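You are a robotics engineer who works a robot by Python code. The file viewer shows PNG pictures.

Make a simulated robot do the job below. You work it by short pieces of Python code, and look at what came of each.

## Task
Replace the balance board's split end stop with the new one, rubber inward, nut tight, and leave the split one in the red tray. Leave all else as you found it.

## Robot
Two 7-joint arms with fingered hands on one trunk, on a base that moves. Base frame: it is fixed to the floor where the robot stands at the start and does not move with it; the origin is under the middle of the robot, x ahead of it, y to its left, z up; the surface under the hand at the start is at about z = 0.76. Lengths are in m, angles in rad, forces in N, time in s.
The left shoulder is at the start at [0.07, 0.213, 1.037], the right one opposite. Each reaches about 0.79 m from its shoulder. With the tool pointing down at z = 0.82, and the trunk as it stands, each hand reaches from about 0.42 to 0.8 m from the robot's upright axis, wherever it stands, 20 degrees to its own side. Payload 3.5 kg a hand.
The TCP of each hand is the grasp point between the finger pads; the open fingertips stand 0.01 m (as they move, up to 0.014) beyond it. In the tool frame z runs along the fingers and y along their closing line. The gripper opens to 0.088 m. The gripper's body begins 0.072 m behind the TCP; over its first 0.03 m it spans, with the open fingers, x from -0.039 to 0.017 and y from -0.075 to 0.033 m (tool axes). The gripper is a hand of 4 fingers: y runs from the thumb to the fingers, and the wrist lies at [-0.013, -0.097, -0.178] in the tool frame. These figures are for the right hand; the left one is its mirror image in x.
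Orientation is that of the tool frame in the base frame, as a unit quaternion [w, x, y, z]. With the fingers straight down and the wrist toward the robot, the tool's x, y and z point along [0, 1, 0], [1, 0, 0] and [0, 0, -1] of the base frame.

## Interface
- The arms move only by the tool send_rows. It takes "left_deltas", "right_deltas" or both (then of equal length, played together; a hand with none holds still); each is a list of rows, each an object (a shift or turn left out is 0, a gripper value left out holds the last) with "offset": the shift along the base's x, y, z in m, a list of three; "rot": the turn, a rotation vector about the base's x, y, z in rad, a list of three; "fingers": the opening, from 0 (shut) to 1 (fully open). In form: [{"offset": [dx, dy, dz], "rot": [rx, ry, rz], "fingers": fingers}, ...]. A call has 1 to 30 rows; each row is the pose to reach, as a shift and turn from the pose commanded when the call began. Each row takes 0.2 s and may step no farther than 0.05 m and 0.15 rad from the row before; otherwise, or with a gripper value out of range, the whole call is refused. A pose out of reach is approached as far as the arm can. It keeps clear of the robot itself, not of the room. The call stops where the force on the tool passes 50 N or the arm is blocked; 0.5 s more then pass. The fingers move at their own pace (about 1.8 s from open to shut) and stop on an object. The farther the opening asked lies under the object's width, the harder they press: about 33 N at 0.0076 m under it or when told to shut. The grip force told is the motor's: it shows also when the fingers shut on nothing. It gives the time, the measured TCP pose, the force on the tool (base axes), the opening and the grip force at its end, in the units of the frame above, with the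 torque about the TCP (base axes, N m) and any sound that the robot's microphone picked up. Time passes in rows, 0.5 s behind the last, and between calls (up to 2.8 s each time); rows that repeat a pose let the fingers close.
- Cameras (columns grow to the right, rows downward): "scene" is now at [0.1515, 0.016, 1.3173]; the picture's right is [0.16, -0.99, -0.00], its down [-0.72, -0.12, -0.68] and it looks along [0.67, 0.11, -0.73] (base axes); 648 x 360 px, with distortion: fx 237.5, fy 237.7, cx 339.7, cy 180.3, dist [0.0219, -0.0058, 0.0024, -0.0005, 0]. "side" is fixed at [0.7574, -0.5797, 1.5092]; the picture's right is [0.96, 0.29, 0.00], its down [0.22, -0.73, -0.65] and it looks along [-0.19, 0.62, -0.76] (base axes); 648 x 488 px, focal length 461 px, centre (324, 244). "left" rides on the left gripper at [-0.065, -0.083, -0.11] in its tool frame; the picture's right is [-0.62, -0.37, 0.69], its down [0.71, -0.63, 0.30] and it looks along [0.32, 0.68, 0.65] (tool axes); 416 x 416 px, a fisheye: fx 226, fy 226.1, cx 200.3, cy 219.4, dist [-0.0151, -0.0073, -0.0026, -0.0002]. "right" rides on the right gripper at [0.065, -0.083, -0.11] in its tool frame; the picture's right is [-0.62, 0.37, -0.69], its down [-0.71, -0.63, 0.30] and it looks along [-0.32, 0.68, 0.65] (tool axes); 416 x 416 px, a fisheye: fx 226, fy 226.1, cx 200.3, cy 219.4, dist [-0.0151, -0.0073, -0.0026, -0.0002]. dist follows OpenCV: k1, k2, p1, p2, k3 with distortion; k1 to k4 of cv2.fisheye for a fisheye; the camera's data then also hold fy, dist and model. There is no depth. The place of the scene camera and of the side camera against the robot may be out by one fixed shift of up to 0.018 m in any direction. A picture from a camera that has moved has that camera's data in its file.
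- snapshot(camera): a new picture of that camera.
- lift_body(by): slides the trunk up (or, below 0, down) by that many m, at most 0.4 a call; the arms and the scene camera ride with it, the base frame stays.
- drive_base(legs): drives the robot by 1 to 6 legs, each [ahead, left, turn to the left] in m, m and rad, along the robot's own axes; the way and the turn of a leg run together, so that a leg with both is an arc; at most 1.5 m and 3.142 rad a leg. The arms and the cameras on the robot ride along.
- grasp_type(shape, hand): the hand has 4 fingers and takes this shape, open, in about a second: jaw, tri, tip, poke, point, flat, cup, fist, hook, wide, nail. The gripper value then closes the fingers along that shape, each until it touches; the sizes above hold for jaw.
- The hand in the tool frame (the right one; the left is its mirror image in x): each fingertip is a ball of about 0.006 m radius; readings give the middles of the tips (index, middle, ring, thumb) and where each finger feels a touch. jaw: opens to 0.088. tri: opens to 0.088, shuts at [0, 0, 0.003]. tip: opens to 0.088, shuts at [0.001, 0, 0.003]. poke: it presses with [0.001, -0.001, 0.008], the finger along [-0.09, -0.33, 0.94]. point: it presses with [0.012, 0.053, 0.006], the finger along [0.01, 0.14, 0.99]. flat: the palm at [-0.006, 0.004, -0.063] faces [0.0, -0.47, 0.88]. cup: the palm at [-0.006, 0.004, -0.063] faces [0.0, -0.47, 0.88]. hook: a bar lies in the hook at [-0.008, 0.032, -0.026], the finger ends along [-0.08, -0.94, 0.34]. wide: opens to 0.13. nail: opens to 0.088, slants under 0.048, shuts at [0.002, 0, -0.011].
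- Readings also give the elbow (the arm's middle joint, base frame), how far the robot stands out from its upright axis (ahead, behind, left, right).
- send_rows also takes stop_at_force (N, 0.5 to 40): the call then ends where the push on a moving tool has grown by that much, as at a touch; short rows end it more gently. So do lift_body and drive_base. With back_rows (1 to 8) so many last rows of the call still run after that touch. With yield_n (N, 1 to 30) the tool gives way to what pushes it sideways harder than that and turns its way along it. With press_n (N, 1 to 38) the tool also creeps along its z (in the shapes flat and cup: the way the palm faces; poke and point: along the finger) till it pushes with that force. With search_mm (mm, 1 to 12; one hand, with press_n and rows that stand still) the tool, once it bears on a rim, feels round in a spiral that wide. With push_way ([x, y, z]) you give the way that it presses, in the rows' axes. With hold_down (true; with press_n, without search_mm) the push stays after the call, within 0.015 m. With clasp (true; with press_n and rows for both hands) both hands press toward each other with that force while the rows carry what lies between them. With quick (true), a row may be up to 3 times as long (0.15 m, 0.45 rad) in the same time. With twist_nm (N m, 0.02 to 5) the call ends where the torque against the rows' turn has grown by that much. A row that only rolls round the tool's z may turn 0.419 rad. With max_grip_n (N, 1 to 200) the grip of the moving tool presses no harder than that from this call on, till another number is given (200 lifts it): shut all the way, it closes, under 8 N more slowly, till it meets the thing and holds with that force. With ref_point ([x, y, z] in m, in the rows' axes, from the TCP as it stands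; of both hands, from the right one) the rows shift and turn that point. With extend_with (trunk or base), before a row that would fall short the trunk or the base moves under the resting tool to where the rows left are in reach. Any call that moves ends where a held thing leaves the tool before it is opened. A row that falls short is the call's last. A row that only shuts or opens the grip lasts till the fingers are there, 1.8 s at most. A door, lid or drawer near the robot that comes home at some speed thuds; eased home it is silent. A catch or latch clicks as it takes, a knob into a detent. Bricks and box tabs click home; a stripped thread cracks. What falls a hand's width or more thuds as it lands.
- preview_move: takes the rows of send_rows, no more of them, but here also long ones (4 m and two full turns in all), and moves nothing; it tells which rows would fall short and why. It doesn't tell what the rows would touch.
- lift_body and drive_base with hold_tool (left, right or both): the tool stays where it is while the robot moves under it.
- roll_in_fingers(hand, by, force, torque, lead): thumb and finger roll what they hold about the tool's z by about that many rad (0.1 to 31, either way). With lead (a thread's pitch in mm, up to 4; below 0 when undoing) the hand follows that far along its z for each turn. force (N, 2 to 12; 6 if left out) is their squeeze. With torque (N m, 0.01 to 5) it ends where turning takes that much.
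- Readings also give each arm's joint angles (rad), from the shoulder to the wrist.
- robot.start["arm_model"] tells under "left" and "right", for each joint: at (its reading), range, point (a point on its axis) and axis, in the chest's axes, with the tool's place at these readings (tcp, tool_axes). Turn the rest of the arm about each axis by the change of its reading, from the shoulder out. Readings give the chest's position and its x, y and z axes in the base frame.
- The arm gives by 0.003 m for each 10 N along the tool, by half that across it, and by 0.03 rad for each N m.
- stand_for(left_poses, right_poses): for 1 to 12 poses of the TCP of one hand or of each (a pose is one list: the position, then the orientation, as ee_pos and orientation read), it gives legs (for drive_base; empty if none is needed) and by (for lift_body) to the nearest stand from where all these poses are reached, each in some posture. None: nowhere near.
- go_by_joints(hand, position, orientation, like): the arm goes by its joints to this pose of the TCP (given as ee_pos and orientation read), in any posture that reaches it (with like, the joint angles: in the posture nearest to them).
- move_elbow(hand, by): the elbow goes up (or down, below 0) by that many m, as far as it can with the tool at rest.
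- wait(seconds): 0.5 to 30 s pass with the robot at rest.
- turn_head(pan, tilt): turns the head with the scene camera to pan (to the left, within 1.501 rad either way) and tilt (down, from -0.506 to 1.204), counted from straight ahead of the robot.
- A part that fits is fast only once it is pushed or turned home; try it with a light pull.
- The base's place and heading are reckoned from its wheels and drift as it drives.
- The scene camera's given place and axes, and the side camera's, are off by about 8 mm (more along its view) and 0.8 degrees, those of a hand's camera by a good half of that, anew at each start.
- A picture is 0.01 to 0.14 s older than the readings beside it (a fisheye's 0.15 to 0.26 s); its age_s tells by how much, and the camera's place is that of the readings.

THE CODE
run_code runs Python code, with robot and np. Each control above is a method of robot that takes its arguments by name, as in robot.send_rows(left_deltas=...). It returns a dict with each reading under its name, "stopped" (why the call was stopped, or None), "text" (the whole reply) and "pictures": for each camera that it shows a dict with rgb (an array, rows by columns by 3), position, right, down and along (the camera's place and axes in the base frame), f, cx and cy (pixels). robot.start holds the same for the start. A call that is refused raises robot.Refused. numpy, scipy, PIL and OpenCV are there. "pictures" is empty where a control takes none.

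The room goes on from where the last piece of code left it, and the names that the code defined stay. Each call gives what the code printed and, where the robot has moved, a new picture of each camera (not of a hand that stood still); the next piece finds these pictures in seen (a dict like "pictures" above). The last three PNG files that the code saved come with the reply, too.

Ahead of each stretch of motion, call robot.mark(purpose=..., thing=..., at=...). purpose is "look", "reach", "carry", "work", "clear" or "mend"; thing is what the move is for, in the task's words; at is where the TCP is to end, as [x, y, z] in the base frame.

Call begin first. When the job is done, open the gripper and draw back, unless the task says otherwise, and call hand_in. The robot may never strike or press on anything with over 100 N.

Request:
begin()

```text
The code runs in /workdir/runs/start0.
time_s: 0.0
left_ee_pos: [0.4627, 0.2487, 0.9321]
left_orientation: [-0.001, 0.707, 0.707, 0.0]
left_contact_force: [-0.7, -0.4, -0.3]
left_wrist_torque: [0.02, -0.02, -0.02]
left_gripper_width: 0.0875
left_grip_force: 0.0
left_shape: jaw
left_fingertips: [[-0.0054, 0.049, 0.002], [0.0081, 0.0494, 0.0028], [0.0231, 0.0499, -0.0001], [0.0, -0.0504, 0.0001]]
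left_joint angles: [2.946, 0.077, -0.155, 2.25, -0.065, -0.049, -0.157]
left_elbow: [0.157, 0.2417, 1.3195]
right_ee_pos: [0.5275, -0.1944, 0.9455]
right_orientation: [-0.001, 0.708, 0.707, 0.0]
right_contact_force: [-0.3, -0.7, -0.8]
right_wrist_torque: [0.0, 0.0, 0.02]
right_gripper_width: 0.0877
right_grip_force: 0.0
right_shape: jaw
right_fingertips: [[0.0056, 0.0492, 0.0013], [-0.0087, 0.0498, 0.0028], [-0.0232, 0.0503, 0.0007], [-0.0007, -0.0492, 0.001]]
right_joint angles: [2.798, 0.105, 0.126, 1.995, 0.166, -0.159, -0.045]
right_elbow: [0.1949, -0.2394, 1.3041]
trunk travel left (down, up): [-0.6, 0.24]
robot x, y, heading: [0.004, -0.0017, -0.002]
stands out: [0.591, 0.265, 0.304, 0.293]
chest position: [0.002, -0.0004, 1.0366]
chest axes: [[1.0, 0.0, -0.0026], [0.0, 1.0, -0.0001], [0.0026, 0.0001, 1.0]]
head pan, tilt: [0.161, 0.817]
at 0 s; pictures: scene, right, left, side
```

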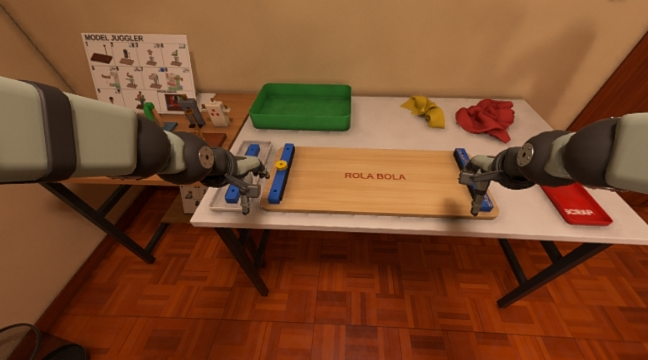

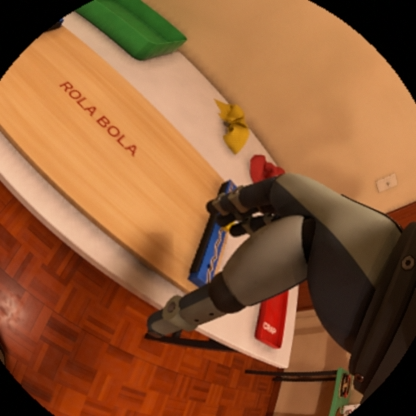

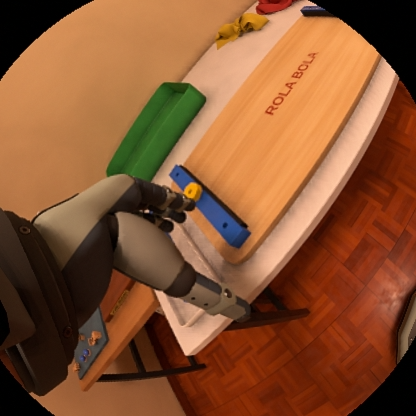

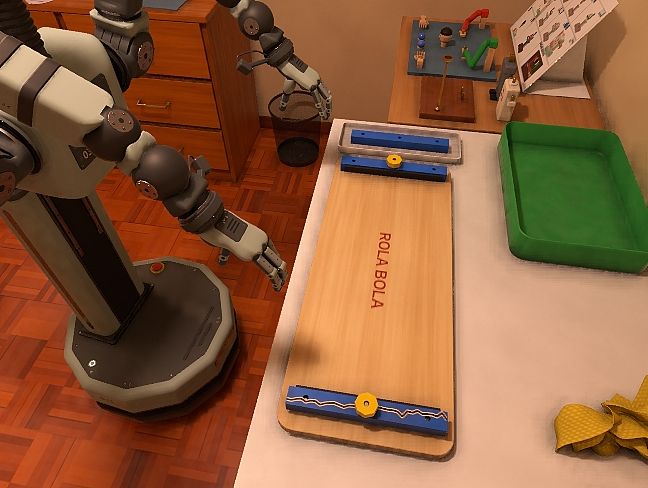

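```python
from PIL import Image
import cv2, os
print(os.getcwd(), robot.start.keys())
P0=robot.start['pictures']
for k,v in P0.items():
    print(k,{a:(b if a!='rgb' else b.shape) for a,b in v.items()})
def crop(p,box,s,name):
    im=Image.fromarray(p['rgb']).crop(box)
    im=im.resize((im.width*s,im.height*s),Image.BICUBIC); im.save(name)
crop(P0['side'],(270,360,470,470),6,'a.png')
crop(P0['side'],(325,110,475,200),8,'b.png')
crop(P0['scene'],(190,120,330,230),8,'c.png')
print(robot.start['arm_model'])
```

```text
/workdir/runs/start0 dict_keys(['stopped', 'text', 'time_s', 'left_ee_pos', 'left_orientation', 'left_contact_force', 'left_wrist_torque', 'left_gripper_width', 'left_grip_force', 'left_shape', 'left_fingertips', 'left_joint angles', 'left_elbow', 'right_ee_pos', 'right_orientation', 'right_contact_force', 'right_wrist_torque', 'right_gripper_width', 'right_grip_force', 'right_shape', 'right_fingertips', 'right_joint angles', 'right_elbow', 'trunk travel left (down, up)', 'robot x, y, heading', 'stands out', 'chest position', 'chest axes', 'head pan, tilt', 'pictures', 'arm_model'])
scene {'position': array([0.1515, 0.016 , 1.3173]), 'right': array([ 1.594e-01, -9.872e-01, -3.000e-04]), 'down': array([-0.7215, -0.1163, -0.6826]), 'along': array([ 0.6738,  0.109 , -0.7308]), 'f': 237.5, 'cx': 339.7, 'cy': 180.3, 'fy': 237.7, 'dist': array([ 0.0219, -0.0058,  0.0024, -0.0005,  0.    ]), 'model': 'radial', 'age_s': 0.036, 'rgb': (360, 648, 3)}
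right {'position': array([ 0.4446, -0.1305,  1.0559]), 'right': array([ 0.3693, -0.6187,  0.6934]), 'down': array([-0.6307, -0.7148, -0.302 ]), 'along': array([ 0.6826, -0.3258, -0.6542]), 'f': 226.0, 'cx': 200.3, 'cy': 219.4, 'fy': 226.1, 'dist': array([-0.0151, -0.0073, -0.0026, -0.0002]), 'model': 'fisheye', 'age_s': 0.201, 'rgb': (416, 416, 3)}
left {'position': array([0.3801, 0.1834, 1.0421]), 'right': array([-0.3701, -0.62  , -0.6918]), 'down': array([-0.6294,  0.7151, -0.3041]), 'along': array([ 0.6833,  0.3229, -0.6549]), 'f': 226.0, 'cx': 200.3, 'cy': 219.4, 'fy': 226.1, 'dist': array([-0.0151, -0.0073, -0.0026, -0.0002]), 'model': 'fisheye', 'age_s': 0.22, 'rgb': (416, 416, 3)}
side {'position': array([ 0.7574, -0.5797,  1.5092]), 'right': array([0.9578, 0.2876, 0.    ]), 'down': array([ 0.2194, -0.7305, -0.6467]), 'along': array([-0.186 ,  0.6194, -0.7627]), 'f': 461.0, 'cx': 324.0, 'cy': 244.0, 'age_s': 0.048, 'rgb': (488, 648, 3)}
{'left': {'at': [2.94559, 0.07732, -0.15499, 2.24921, -0.06475, -0.04817, -0.1576], 'range': [[-1.15192, 2.96706], [-0.40143, 2.56563], [-2.56563, 2.56563], [0.03491, 2.51327], [-1.46608, 1.46608], [-2.00713, 2.00713], [-3.00197, 3.00197]], 'point': [[0.0673, 0.1453, 0.0004], [0.0673, 0.2127, 0.0004], [0.0843, 0.2196, 0.087], [0.1519, 0.2399, 0.2833], [0.314, 0.2603, 0.1308], [0.3604, 0.2609, 0.0754], [0.3937, 0.2609, 0.0316]], 'axis': [[0.0, -1.0, -0.0001], [-0.9814, 0.0, 0.1922], [-0.1916, -0.0771, -0.9784], [-0.1661, 0.9851, -0.0451], [0.7563, 0.1566, 0.6353], [0.1249, -0.9876, 0.0948], [-0.6051, -0.0001, 0.7961]], 'slides': [False, False, False, False, False, False, False], 'tcp': [0.458, 0.2483, -0.1021], 'tool_axes': [[0.0, 1.0, 0.0001], [1.0, 0.0, 0.0041], [0.0041, 0.0001, -1.0]]}, 'right': {'at': [2.79689, 0.10489, 0.12584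, 1.99404, 0.16493, -0.15848, -0.04485], 'range': [[-1.15192, 2.96706], [-0.40143, 2.56563], [-2.56563, 2.56563], [0.03491, 2.51327], [-1.46608, 1.46608], [-2.00713, 2.00713], [-3.00197, 3.00197]], 'point': [[0.0673, -0.1455, 0.0003], [0.0673, -0.213, 0.0003], [0.0969, -0.2223, 0.0832], [0.1929, -0.2404, 0.2675], [0.3722, -0.2069, 0.1384], [0.4245, -0.2074, 0.0884], [0.4578, -0.2074, 0.0446]], 'axis': [[0.0, -1.0, -0.0001], [0.9421, 0.0, -0.3355], [0.3336, -0.1049, 0.9369], [-0.0834, 0.9866, 0.1401], [-0.6899, 0.0443, -0.7225], [-0.0359, -0.999, -0.027], [0.605, -0.0002, -0.7962]], 'slides': [False, False, False, False, False, False, False], 'tcp': [0.5221, -0.1948, -0.089], 'tool_axes': [[0.0002, 1.0, -0.0001], [1.0, -0.0002, 0.004], [0.004, -0.0001, -1.0]]}}
at 0 s; pictures: a.png, b.png, c.png
```

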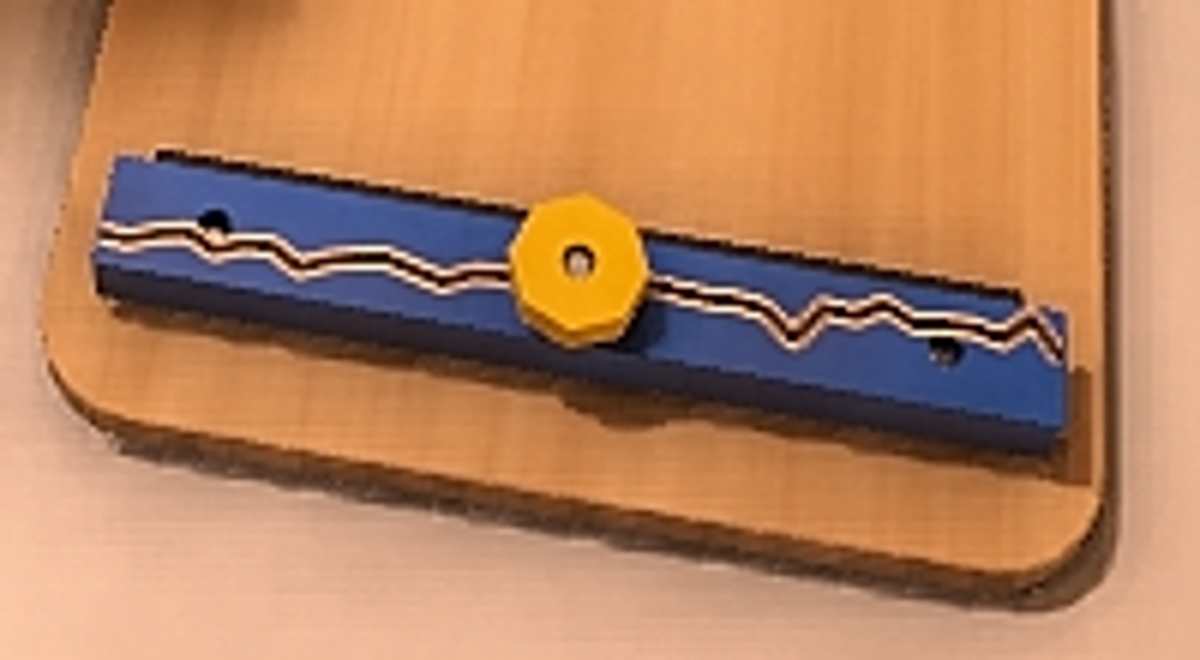

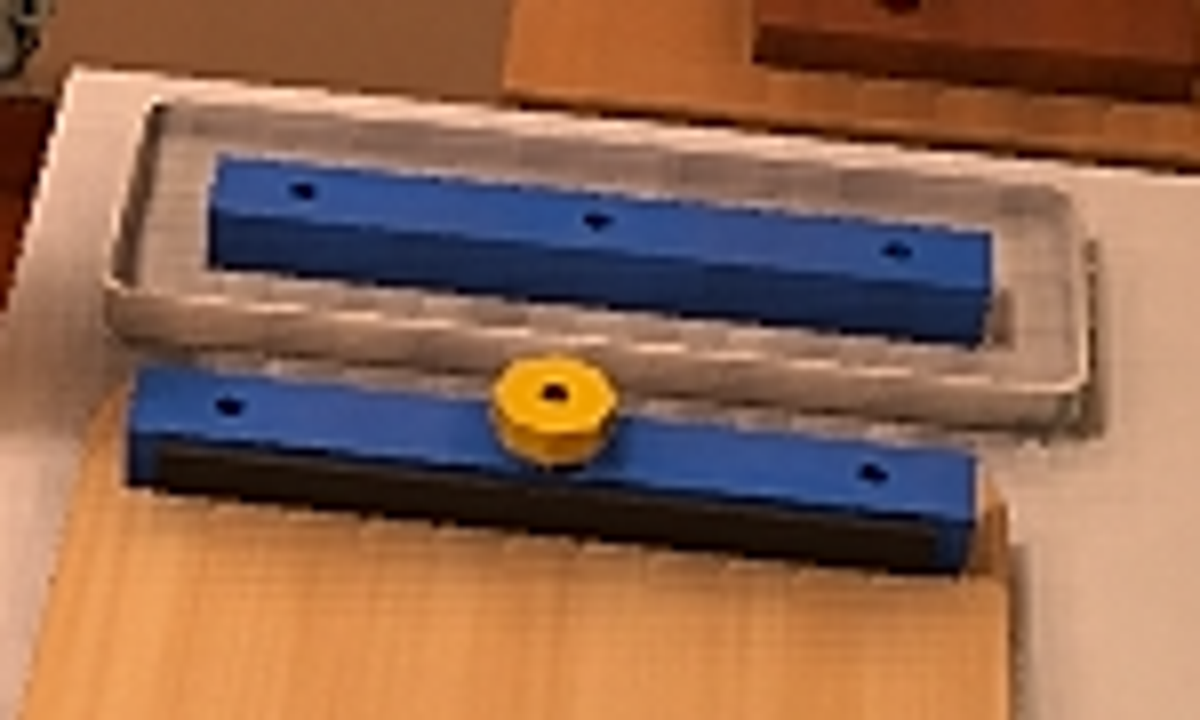

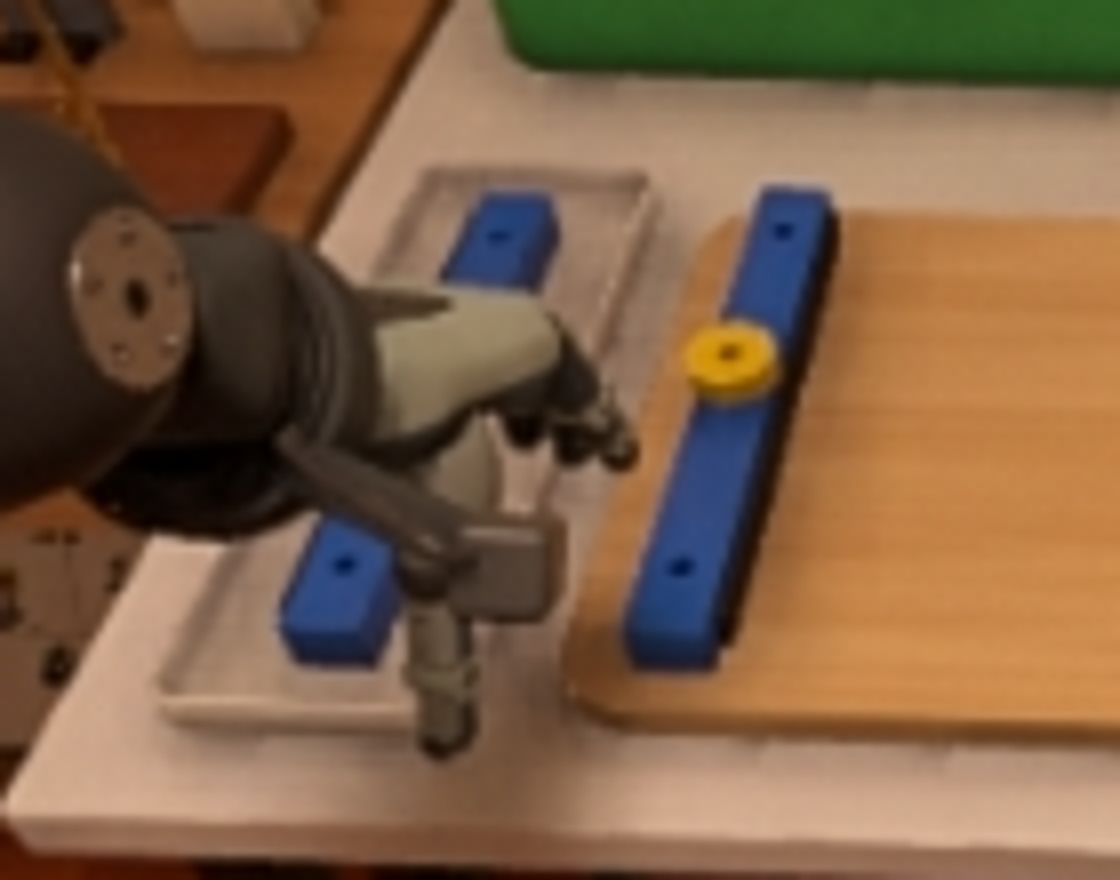

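```python
from scipy.spatial.transform import Rotation as Rot
from scipy.optimize import least_squares
np.set_printoptions(precision=4,suppress=True,linewidth=150)
def Kof(p): return np.array([[p['f'],0,p['cx']],[0,p.get('fy',p['f']),p['cy']],[0,0,1.]])
def Rof(p):
    M=np.array([p['right'],p['down'],p['along']],float)
    u,s,vt=np.linalg.svd(M); return u@vt
def ray(p,uv):
    uv=np.array(uv,float).reshape(1,1,2); K=Kof(p)
    if p.get('model')=='fisheye':
        x=(uv[0,0,0]-K[0,2])/K[0,0]; y=(uv[0,0,1]-K[1,2])/K[1,1]
        td=np.hypot(x,y); k=p['dist']; t=td
        for i in range(20): t=td/(1+k[0]*t**2+k[1]*t**4+k[2]*t**6+k[3]*t**8)
        d=np.array([np.sin(t)*x/td,np.sin(t)*y/td,np.cos(t)])
    else:
        n=cv2.undistortPoints(uv,K,np.array(p.get('dist',np.zeros(5)),float))[0,0]
        d=np.array([n[0],n[1],1.])
    d=Rof(p).T@d; return d/np.linalg.norm(d)
def proj(p,X):
    X=np.atleast_2d(np.array(X,float)); c=(X-p['position'])@Rof(p).T; K=Kof(p)
    if p.get('model')=='fisheye':
        r=np.hypot(c[:,0],c[:,1]); t=np.arctan2(r,c[:,2]); k=p['dist']
        td=t*(1+k[0]*t**2+k[1]*t**4+k[2]*t**6+k[3]*t**8)
        o=np.stack([K[0,0]*td*c[:,0]/r+K[0,2],K[1,1]*td*c[:,1]/r+K[1,2]],1)
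    else:
        o=cv2.projectPoints(c,np.zeros(3),np.zeros(3),K,np.array(p.get('dist',np.zeros(5)),float))[0][:,0]
    return o if len(o)>1 else o[0]
def onz(p,uv,z):
    d=ray(p,uv); return p['position']+d*(z-p['position'][2])/d[2]
def tri(obs):
    A=np.zeros((3,3));b=np.zeros(3)
    for p,uv in obs:
        d=ray(p,uv);M=np.eye(3)-np.outer(d,d);A+=M;b+=M@p['position']
    X=np.linalg.solve(A,b)
    return X,[np.round(proj(p,X)-np.array(uv),1) for p,uv in obs]
def uc(box,s,x,y): return (box[0]+(x+.5)/s-.5, box[1]+(y+.5)/s-.5)
crop(P0['left'],(140,140,290,290),7,'a.png')
crop(P0['right'],(170,160,310,360),6,'b.png')
crop(P0['scene'],(430,130,630,240),6,'c.png')
```

```text
at 0 s; pictures: a.png, b.png, c.png
```

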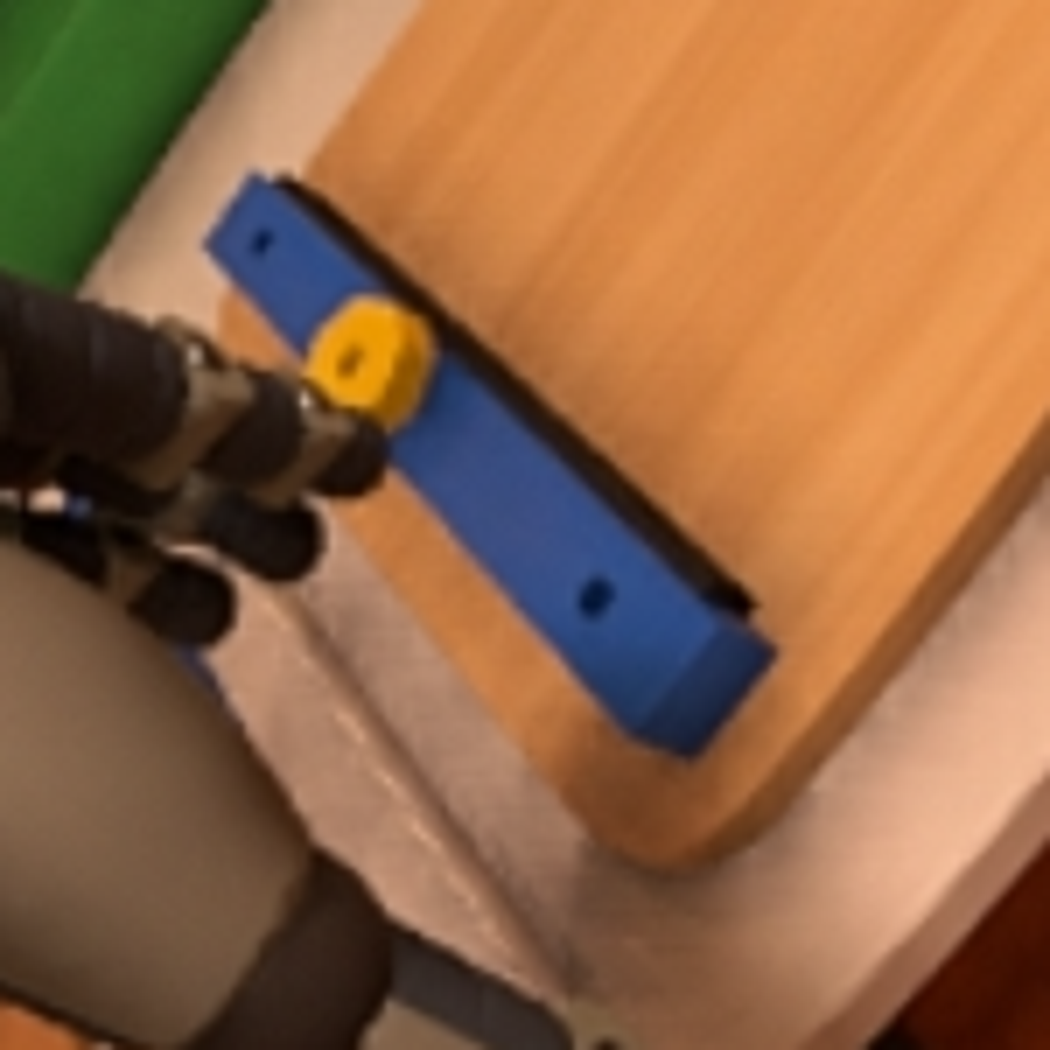

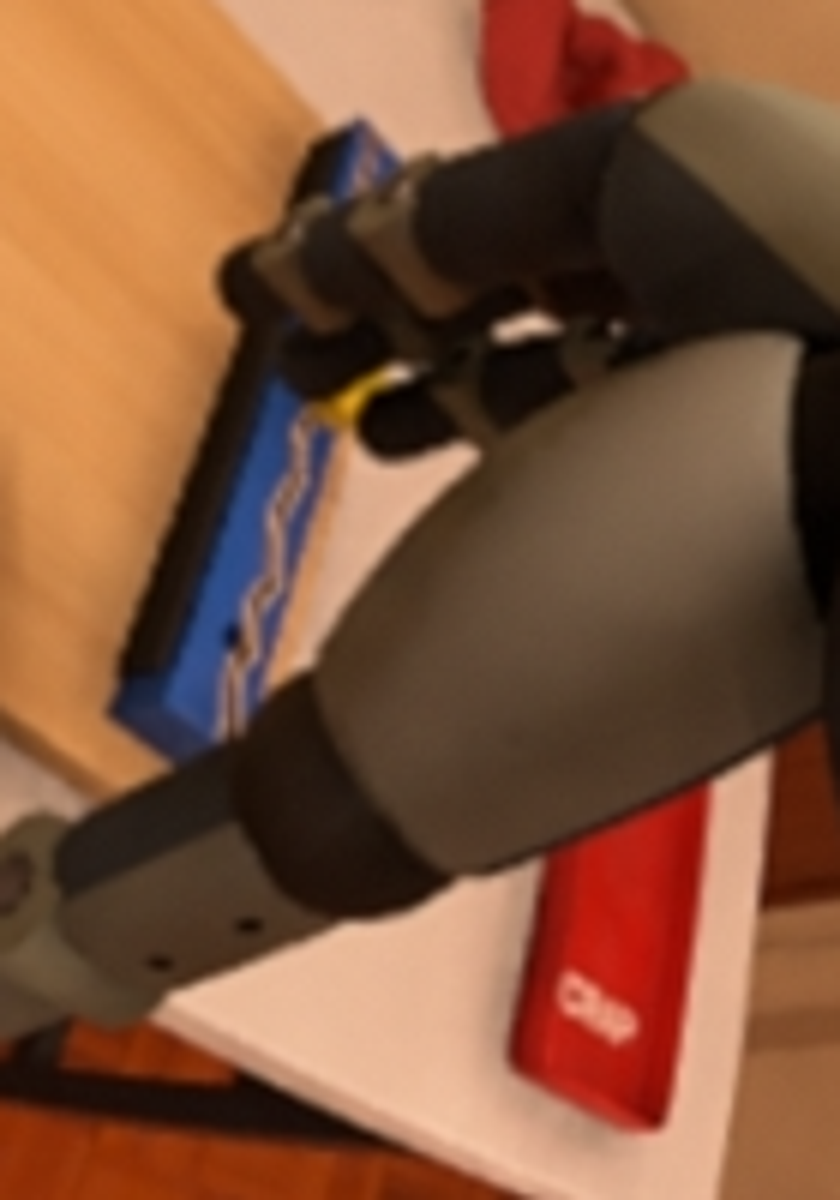

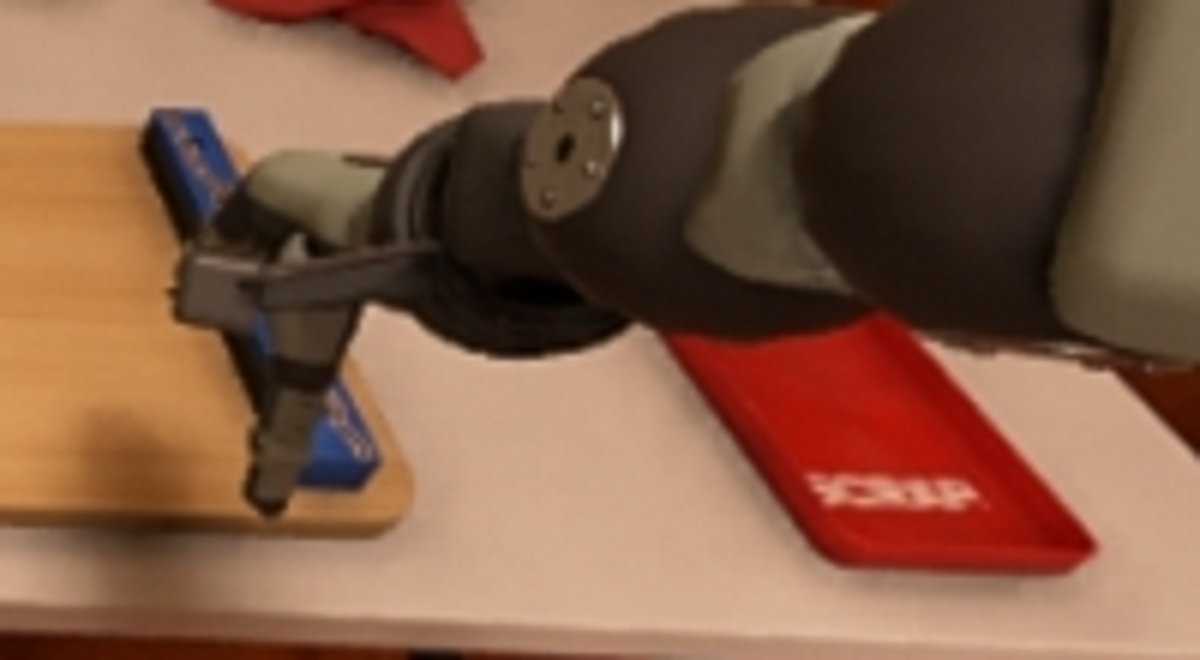

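```python
S,C,L,R=P0['side'],P0['scene'],P0['left'],P0['right']
sa=lambda x,y:uc((270,360),6,x,y); sb=lambda x,y:uc((325,110),8,x,y); cc=lambda x,y:uc((190,120),8,x,y)
la=lambda x,y:uc((140,140),7,x,y); rb=lambda x,y:uc((170,160),6,x,y); cr=lambda x,y:uc((430,130),6,x,y)
print('good near hole',tri([(S,sb(229,405)),(C,cc(681,567)),(L,la(595,597))]))
print('good far hole',tri([(S,sb(873,472)),(C,cc(783,231)),(L,la(262,241))]))
print('good nut',tri([(S,sb(554,393)),(C,cc(730,352)),(L,la(351,362))]))
print('new near',tri([(S,sb(302,190)),(C,cc(345,565))]))
print('new far',tri([(S,sb(897,250)),(C,cc(497,237))]))
print('split near hole',tri([(S,sa(213,222)),(R,rb(235,637))]))
print('split far inner top corner',tri([(S,sa(1067,312)),(R,rb(360,120)),(C,cr(155,110))]))
print('split near outer top',tri([(S,sa(93,255)),(C,cr(381,458))]))
for z in (0.79,0.80,0.81):
    print(z,[onz(S,sa(*q),z) for q in [(213,222),(945,350),(116,156),(93,255),(1067,312),(1064,425)]])
```

```text
good near hole (array([0.5748, 0.2727, 0.7973]), [array([ 0.1, -0.6]), array([ 1.2, -3.3]), array([5. , 5.6])])
good far hole (array([0.7621, 0.2947, 0.7987]), [array([-0.7, -0.5]), array([ 0.8, -2.6]), array([2.8, 3. ])])
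good nut (array([0.668 , 0.2833, 0.8154]), [array([-0.4, -0.6]), array([ 0.9, -2.8]), array([3.6, 3.8])])
new near (array([0.5642, 0.4104, 0.7727]), [array([-0.3,  0.5]), array([-0.3, -0.4])])
new far (array([0.7556, 0.4331, 0.7733]), [array([-0.4,  0.7]), array([-0.4, -0.5])])
split near hole (array([ 0.6489, -0.3137,  0.8037]), [array([ 1.4, -0.7]), array([0.1, 1.5])])
split far inner top corner (array([ 0.8623, -0.2732,  0.7955]), [array([-1.8,  0.6]), array([-1.8,  3.1]), array([-0.9, -2.9])])
split near outer top (array([ 0.6142, -0.3321,  0.7907]), [array([-2.9,  1.7]), array([-1.7, -1.3])])
0.79 [array([ 0.645 , -0.3104,  0.79  ]), array([ 0.8366, -0.2881,  0.79  ]), array([ 0.6141, -0.3005,  0.79  ]), array([ 0.6174, -0.3279,  0.79  ]), array([ 0.8656, -0.2692,  0.79  ]), array([ 0.8684, -0.2983,  0.79  ])]
0.8 [array([ 0.6465, -0.3141,  0.8   ]), array([ 0.8355, -0.2922,  0.8   ]), array([ 0.6161, -0.3044,  0.8   ]), array([ 0.6194, -0.3314,  0.8   ]), array([ 0.8641, -0.2735,  0.8   ]), array([ 0.8669, -0.3023,  0.8   ])]
0.81 [array([ 0.6481, -0.3178,  0.81  ]), array([ 0.8344, -0.2962,  0.81  ]), array([ 0.6181, -0.3083,  0.81  ]), array([ 0.6213, -0.3349,  0.81  ]), array([ 0.8626, -0.2778,  0.81  ]), array([ 0.8653, -0.3062,  0.81  ])]
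at 0 s; pictures: none, as the robot has not moved
```

```python
from PIL import ImageDraw
def qR(q): return Rot.from_quat([q[1],q[2],q[3],q[0]]).as_matrix()
def Rq(M):
    q=Rot.from_matrix(M).as_quat(); return [q[3],q[0],q[1],q[2]]
def tips(r,h): return np.array(r[h+'_ee_pos'])+np.array(r[h+'_fingertips'])@qR(r[h+'_orientation']).T
def view(p,box,s,pts=None,grid=10):
    im=Image.fromarray(p['rgb']).crop(box); im=im.resize((im.width*s,im.height*s),Image.BICUBIC)
    d=ImageDraw.Draw(im)
    if pts is not None:
        for u,v in np.atleast_2d(proj(p,pts)):
            x=(u-box[0]+.5)*s-.5;y=(v-box[1]+.5)*s-.5
            d.line([x-6,y,x+6,y],fill=(0,255,0));d.line([x,y-6,x,y+6],fill=(0,255,0))
    return im
def side_by(ims,name):
    W=sum(i.width for i in ims);H=max(i.height for i in ims);o=Image.new('RGB',(W,H));x=0
    for i in ims:o.paste(i,(x,0));x+=i.width
    o.save(name)
r0=robot.start
T=np.vstack([tips(r0,'left'),tips(r0,'right')])
side_by([view(S,(270,70,345,135),8,T),view(S,(210,235,300,300),8,T)],'a.png')
side_by([view(R,(135,180,275,350),5,T),view(L,(140,170,280,340),5,T)],'b.png')
side_by([view(C,(220,155,290,225),8,T),view(C,(445,155,515,225),8,T)],'c.png')
print(proj(S,T));print(proj(C,T));print(proj(R,T[4:]));print(proj(L,T[:4]))
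```

```text
[[324.6352 114.3114]
 [326.5838 111.2092]
 [328.7484 106.3284]
 [282.194  104.6288]
 [284.4288 270.2862]
 [281.6392 278.2022]
 [278.4985 284.9992]
 [223.7963 258.664 ]]
[[267.5472 170.8485]
 [262.1123 170.3227]
 [255.713  168.5579]
 [246.7526 203.9958]
 [459.701  167.8845]
 [466.0877 168.9088]
 [473.2491 168.8247]
 [472.2486 202.4725]]
[[209.4626 209.6881]
 [218.7412 222.3659]
 [230.6629 233.3183]
 [156.5066 322.6289]]
[[190.0331 212.0953]
 [180.7571 223.8827]
 [167.7246 234.941 ]
 [242.5546 326.1446]]
at 0 s; pictures: a.png, b.png, c.png
```

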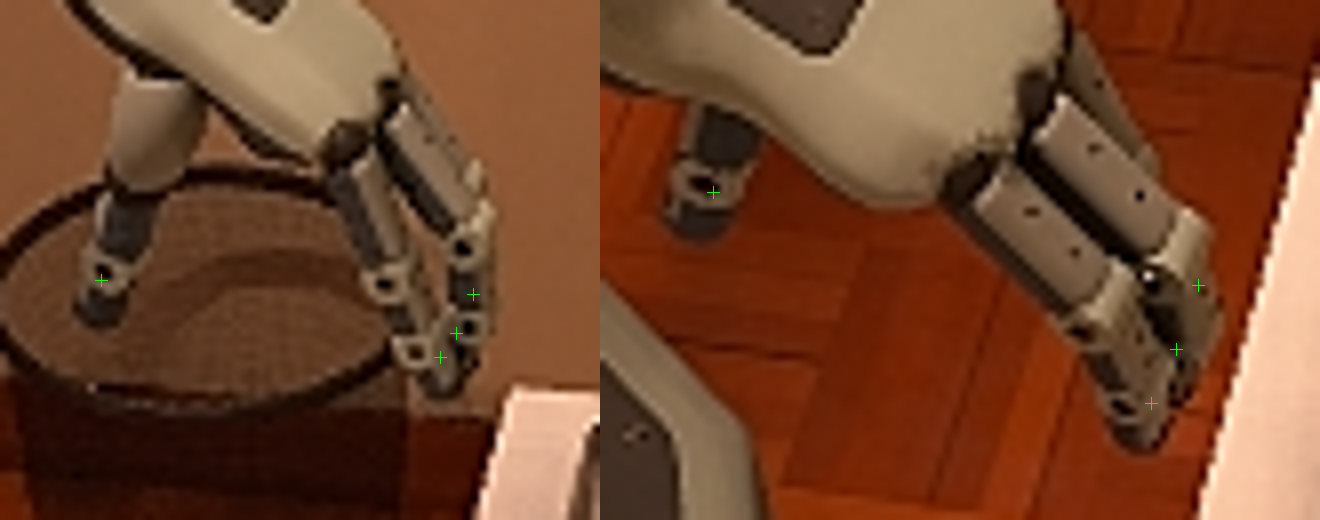

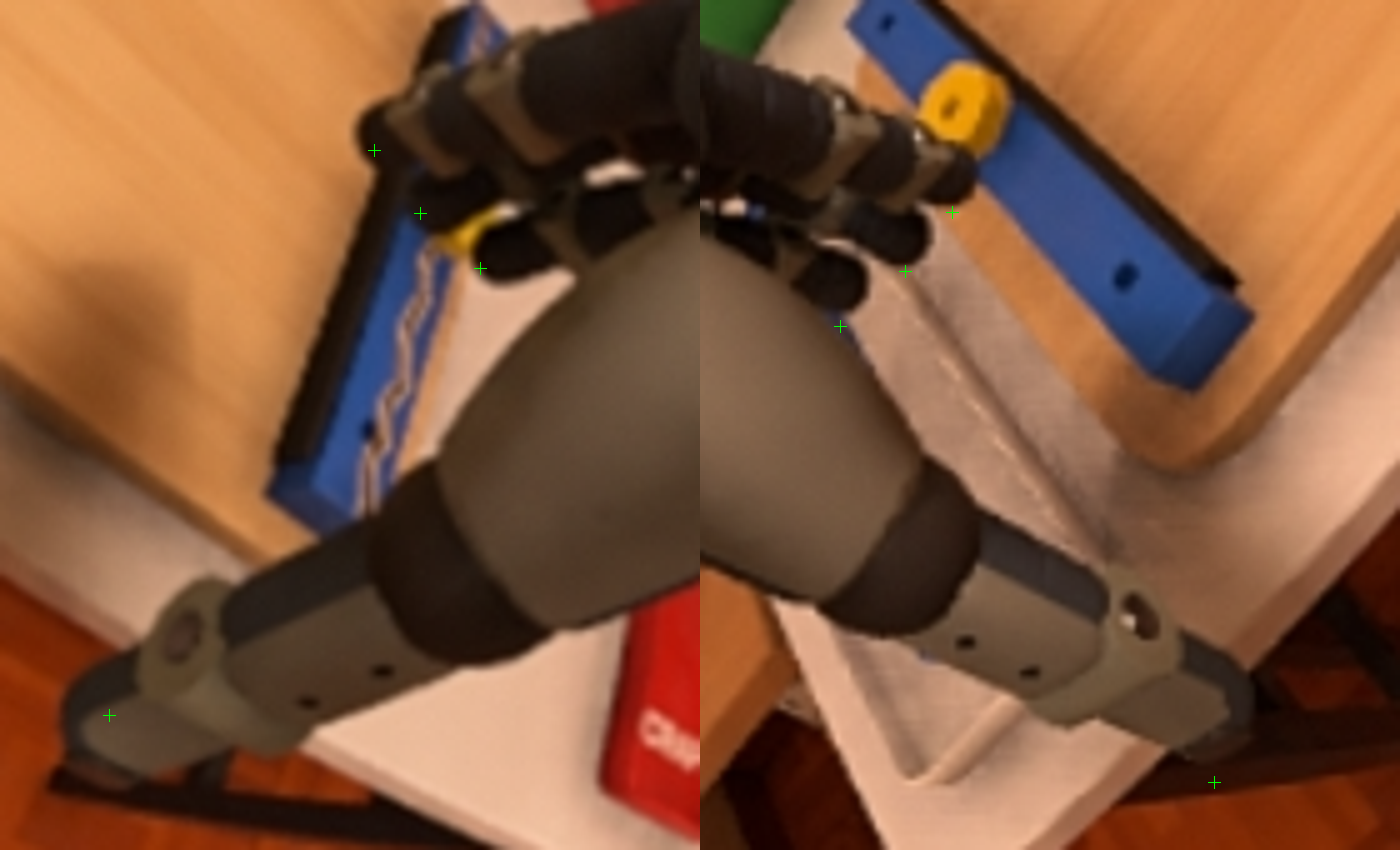

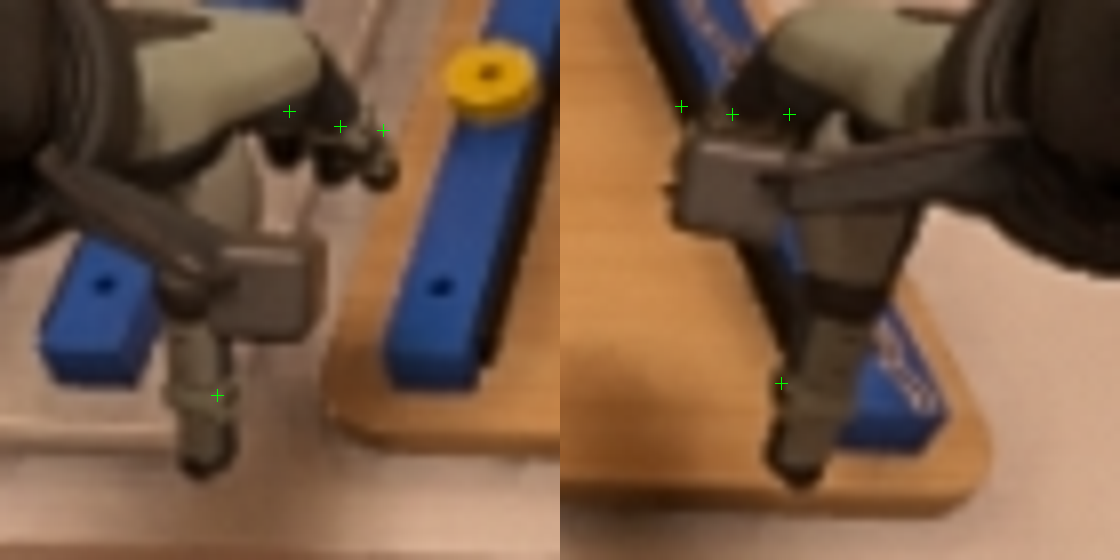

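```python
side_by([view(S,(365,222,405,318),10),view(C,(335,160,415,192),10)],'a.png')
side_by([view(L,(255,40,330,125),9),view(R,(50,72,145,165),8)],'b.png')
side_by([view(L,(270,0,360,50),8),view(R,(20,0,100,60),8)],'c.png')
```

```text
at 0 s; pictures: a.png, b.png, c.png
```

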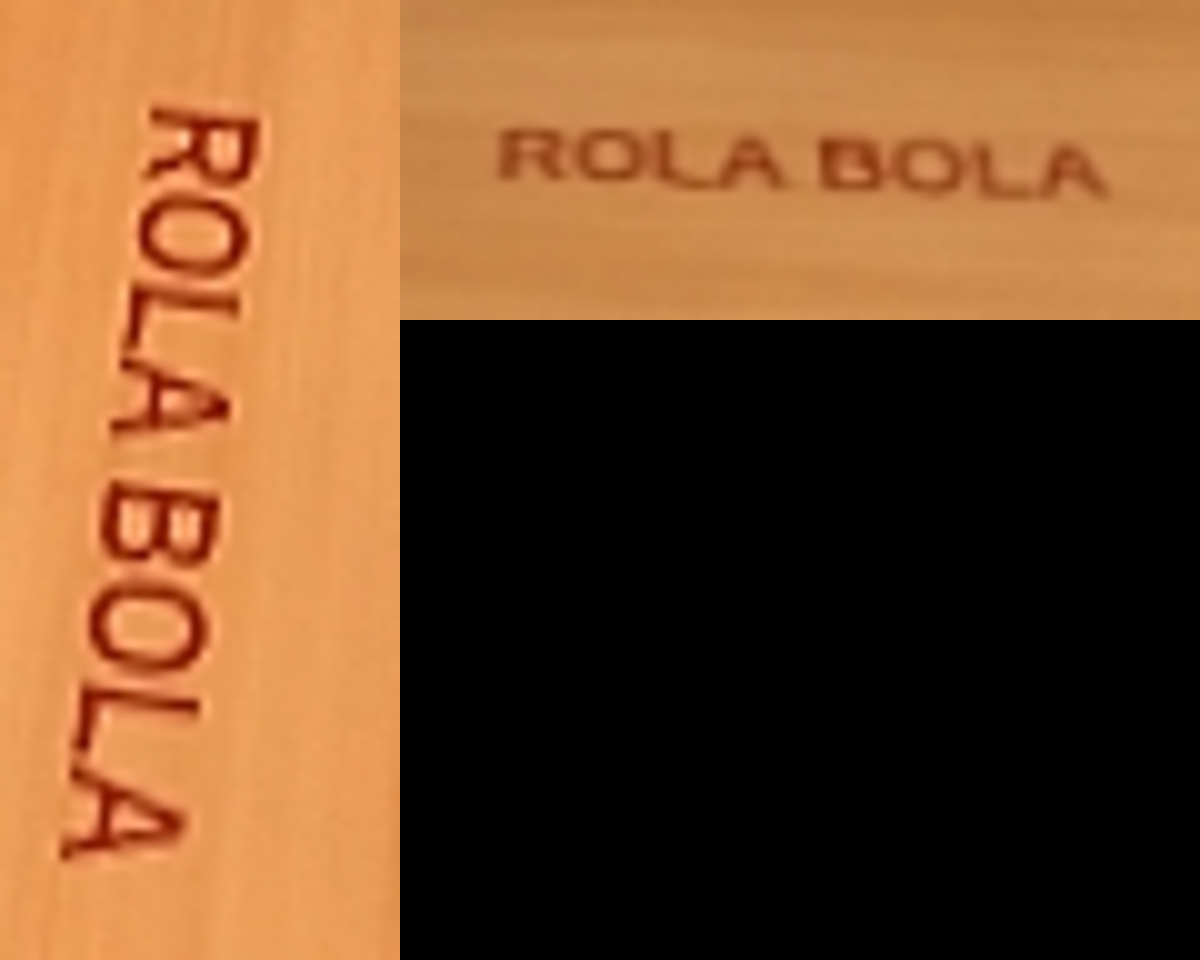

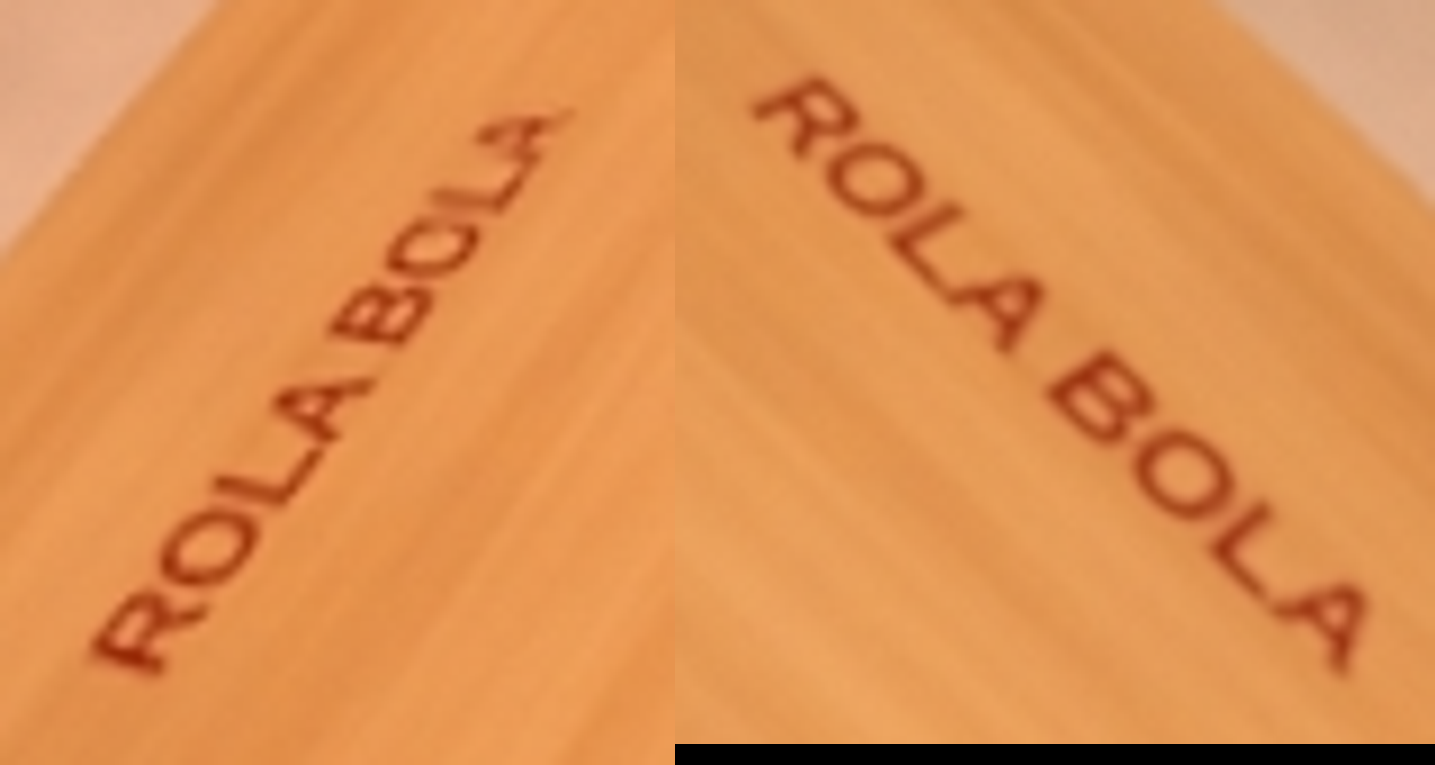

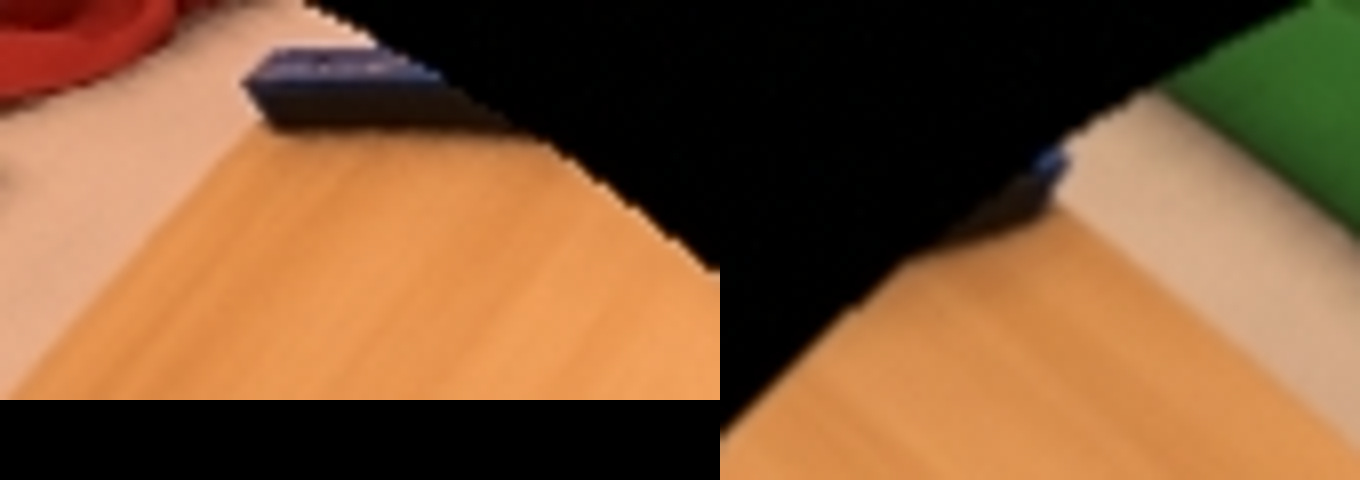

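```python
def corr(p,c):
    q=dict(p); M=Rof(p); q['position']=p['position']+M.T@c[:3]
    M2=Rot.from_rotvec(c[3:]).as_matrix()@M
    q['right'],q['down'],q['along']=M2; return q
def Rz(a): return Rot.from_rotvec([0,0,a]).as_matrix()
names=['bx','by','byaw','zb','half','Ls','w','h','hole','nuth','nx','ny','nyaw','nz','o1u','o1v','o2v']
init=np.array([.705,-.01,.115,.775,.295,.25,.03,.024,.095,.014,.66,.42,.115,.787,0,.05,-.03])
def model(v):
    m=dict(zip(names,v)); B=lambda a,b,c:np.array([m['bx'],m['by'],m['zb']])+Rz(m['byaw'])@np.array([a,b,c])
    N=lambda a,b,c:np.array([m['nx'],m['ny'],m['nz']])+Rz(m['nyaw'])@np.array([a,b,c])
    H,l,w,h,o=m['half'],m['Ls']/2,m['w']/2,m['h'],m['hole']
    pts={}
    for nm,F in (('g',lambda a,b,c:B(a,H+b,h+c)),('s',lambda a,b,c:B(a,-H+b,h+c)),('n',N)):
        pts[nm+'hn']=F(-o,0,0);pts[nm+'hf']=F(o,0,0);pts[nm+'hc']=F(0,0,0);pts[nm+'nut']=F(0,0,m['nuth'])
        for a,an in((-l,'n'),(l,'f')):
            for b,bn in((w,'l'),(-w,'r')):
                pts[nm+an+bn+'t']=F(a,b,0);pts[nm+an+bn+'b']=F(a,b,-h)
    pts['o1']=B(m['o1u'],m['o1v'],0);pts['o2']=B(m['o1u'],m['o2v'],0)
    return pts
OBS=[('side',S,'ghn',sb(229,405)),('scene',C,'ghn',cc(681,567)),('left',L,'ghn',la(595,597)),
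('side',S,'ghf',sb(873,472)),('scene',C,'ghf',cc(783,231)),('left',L,'ghf',la(262,241)),
('side',S,'gnut',sb(554,393)),('scene',C,'gnut',cc(730,352)),('left',L,'gnut',la(351,362)),
('side',S,'nhn',sb(302,190)),('scene',C,'nhn',cc(345,565)),('side',S,'nhf',sb(897,250)),('scene',C,'nhf',cc(497,237)),('side',S,'nhc',sb(597,220)),
('side',S,'shn',sa(213,224)),('right',R,'shn',rb(235,637)),('side',S,'shf',sa(945,349)),('side',S,'snut',sa(578,261)),
('side',S,'sflt',sa(1067,312)),('right',R,'sflt',rb(360,118)),('scene',C,'sflt',cr(153,109)),('left',L,'sflt',uc((270,0),8,243,82)),
('side',S,'snrt',sa(92,255)),('scene',C,'snrt',cr(382,459)),('side',S,'snlt',sa(116,156)),('side',S,'sfrt',sa(1066,427)),
('side',S,'snrb',sa(98,293)),('side',S,'sfrb',sa(1058,460)),('right',R,'snlb',rb(108,713)),('scene',C,'snrb',cr(360,490)),
('left',L,'gflt',la(204,245)),('left',L,'gfrt',la(253,171)),('left',L,'gnlt',la(637,738)),('left',L,'gnrt',la(729,620)),('left',L,'gnrb',la(777,652)),('left',L,'gnlb',la(693,759)),
('side',S,'gnlt',sb(138,366)),('side',S,'gnrb',sb(129,485)),('side',S,'gflt',sb(976,456)),('side',S,'gfrb',sb(967,575)),
('side',S,'nnlt',sb(218,154)),('side',S,'nnrb',sb(210,267)),('side',S,'nflt',sb(991,234)),('side',S,'nfrb',sb(982,347)),
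('scene',C,'gnlb',cc(632,670)),('scene',C,'gnrb',cc(717,672)),('scene',C,'nnlb',cc(295,664)),('scene',C,'nnrb',cc(378,667)),
('side',S,'o1',uc((365,222),10,194,239)),('side',S,'o2',uc((365,222),10,149,627)),
('scene',C,'o1',uc((335,160),10,208,156)),('scene',C,'o2',uc((335,160),10,527,167)),
('left',L,'o1',uc((255,40),9,208,549)),('left',L,'o2',uc((255,40),9,433,247)),
('right',R,'o1',uc((50,72),8,199,181)),('right',R,'o2',uc((50,72),8,507,474))]
FIX=[('side',S,T[3],uc((270,70),8,101,303),1),('side',S,T[0],uc((270,70),8,440,377),1),('side',S,T[7],uc((210,235),8,97,213),1),('side',S,T[6],uc((210,235),8,541,425),1),
('right',R,T[4],uc((135,180),5,386,133),1.5),('right',R,T[5],uc((135,180),5,438,199),1.5),('right',R,T[6],uc((135,180),5,503,252),1.5),('right',R,T[7],uc((135,180),5,110,735),4),
('left',L,T[0],uc((140,170),5,247,174),1.5),('left',L,T[1],uc((140,170),5,200,234),1.5),('left',L,T[2],uc((140,170),5,136,281),1.5),('left',L,T[3],uc((140,170),5,508,715),4),
('scene',C,T[0],uc((220,155),8,377,171),.7),('scene',C,T[1],uc((220,155),8,335,165),.7),('scene',C,T[2],uc((220,155),8,286,148),.7),('scene',C,T[3],uc((220,155),8,204,453),.7),('scene',C,T[7],uc((445,155),8,237,462),.7)]
cams=['side','scene','left','right']
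sig={'side':[.012]*3+[.012]*3,'scene':[.012]*3+[.012]*3,'left':[.004]*3+[.007]*3,'right':[.004]*3+[.007]*3}
def res(x):
    cs={k:x[len(names)+6*i:len(names)+6*i+6] for i,k in enumerate(cams)}
    pts=model(x[:len(names)]); r=[]
    for k,p,n,uv in OBS: r+=list((proj(corr(p,cs[k]),pts[n])-uv)/.4)
    for k,p,X,uv,s in FIX: r+=list((proj(corr(p,cs[k]),X)-uv)/s)
    for k in cams: r+=list(cs[k]/sig[k])
    return np.array(r)
sol=least_squares(res,np.r_[init,np.zeros(24)],loss='soft_l1',x_scale=.01)
cov=np.linalg.inv(sol.jac.T@sol.jac); sd=np.sqrt(np.diag(cov))
for n,v,s in zip(names,sol.x,sd): print(n,round(v,4),round(s,4))
CS={k:sol.x[len(names)+6*i:len(names)+6*i+6] for i,k in enumerate(cams)};print(CS)
rr=res(sol.x); print(np.round(rr[:2*len(OBS)]*.4,1)); print(np.round(rr[2*len(OBS):],1))
M0=model(sol.x); print(M0['snut'],M0['nhc'])
```

```text
bx 0.7057 0.0014
by -0.0066 0.0008
byaw 0.126 0.0028
zb 0.7802 0.0013
half 0.2941 0.0009
Ls 0.2485 0.0011
w 0.029 0.0004
h 0.0225 0.0005
hole 0.0947 0.0005
nuth 0.0171 0.0007
nx 0.6602 0.0018
ny 0.4135 0.0019
nyaw 0.1259 0.0063
nz 0.7891 0.0018
o1u 0.0 0.0005
o1v 0.0612 0.0009
o2v -0.0398 0.0008
{'side': array([ 0.0055,  0.0009,  0.0025, -0.0067,  0.0046,  0.002 ]), 'scene': array([ 0.0005, -0.0113,  0.0073, -0.0044,  0.0015,  0.0076]), 'left': array([ 0.0006,  0.006 , -0.009 ,  0.0026, -0.0042,  0.0041]), 'right': array([-0.0029,  0.0034,  0.0032, -0.0059, -0.0024, -0.0042])}
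[ 0.3  0.1  0.1 -0.   0.3 -0.1  0.2  0.4  0.   0.   0.   0.3  0.3  0.2 -0.1  0.   0.  -0.1  0.3  0.1 -0.  -0.1  0.1  0.1  0.1 -0.2  0.1  0.1  0.2
  0.4 -0.2 -0.   0.4 -0.   0.3 -0.  -0.2  0.1  0.3 -0.4  0.   0.  -0.1  0.2 -0.1  1.  -0.   0.3 -0.  -0.1  0.  -0.  -0.2  0.2 -1.6 -0.5 -0.1  0.1
 -0.2  0.1 -0.2  0.1  0.1 -0.2 -0.9 -0.3 -1.2  0.3  0.5  0.1  0.2  0.2  0.3 -0.1 -0.6 -0.   0.1 -0.2 -0.7  0.3  0.1  0.2 -0.7 -0.1  0.1 -0.2 -0.5
 -0.2  0.3 -0.  -0.2  0.1  0.2  0.1 -0.3  0.1 -0.1 -0.9 -0.  -0.6  0.1 -0.2  0.1 -0.3  0.1 -0.3 -0.  -0.2 -0.   0.   0.1  0.1]
[-0.1 -0.2 -0.1  0.2  0.4 -0.2 -0.5 -0.2  0.5  0.2 -0.2  0.1 -0.8  0.5  0.9 -1.3 -0.   0.2  0.3 -0.2  0.5  0.7 -0.7 -0.6  0.1  0.3 -0.2  0.6 -0.7
  1.   0.1 -1.1  0.4 -2.1  0.5  0.1  0.2 -0.6  0.4  0.2  0.  -0.9  0.6 -0.4  0.1  0.6  0.1  1.5 -2.3  0.4 -0.6  0.6 -0.7  0.8  0.8 -0.8 -0.3 -0.6]
[ 0.7426 -0.2983  0.8198] [0.6602 0.4135 0.7891]
at 0 s; pictures: none, as the robot has not moved
```

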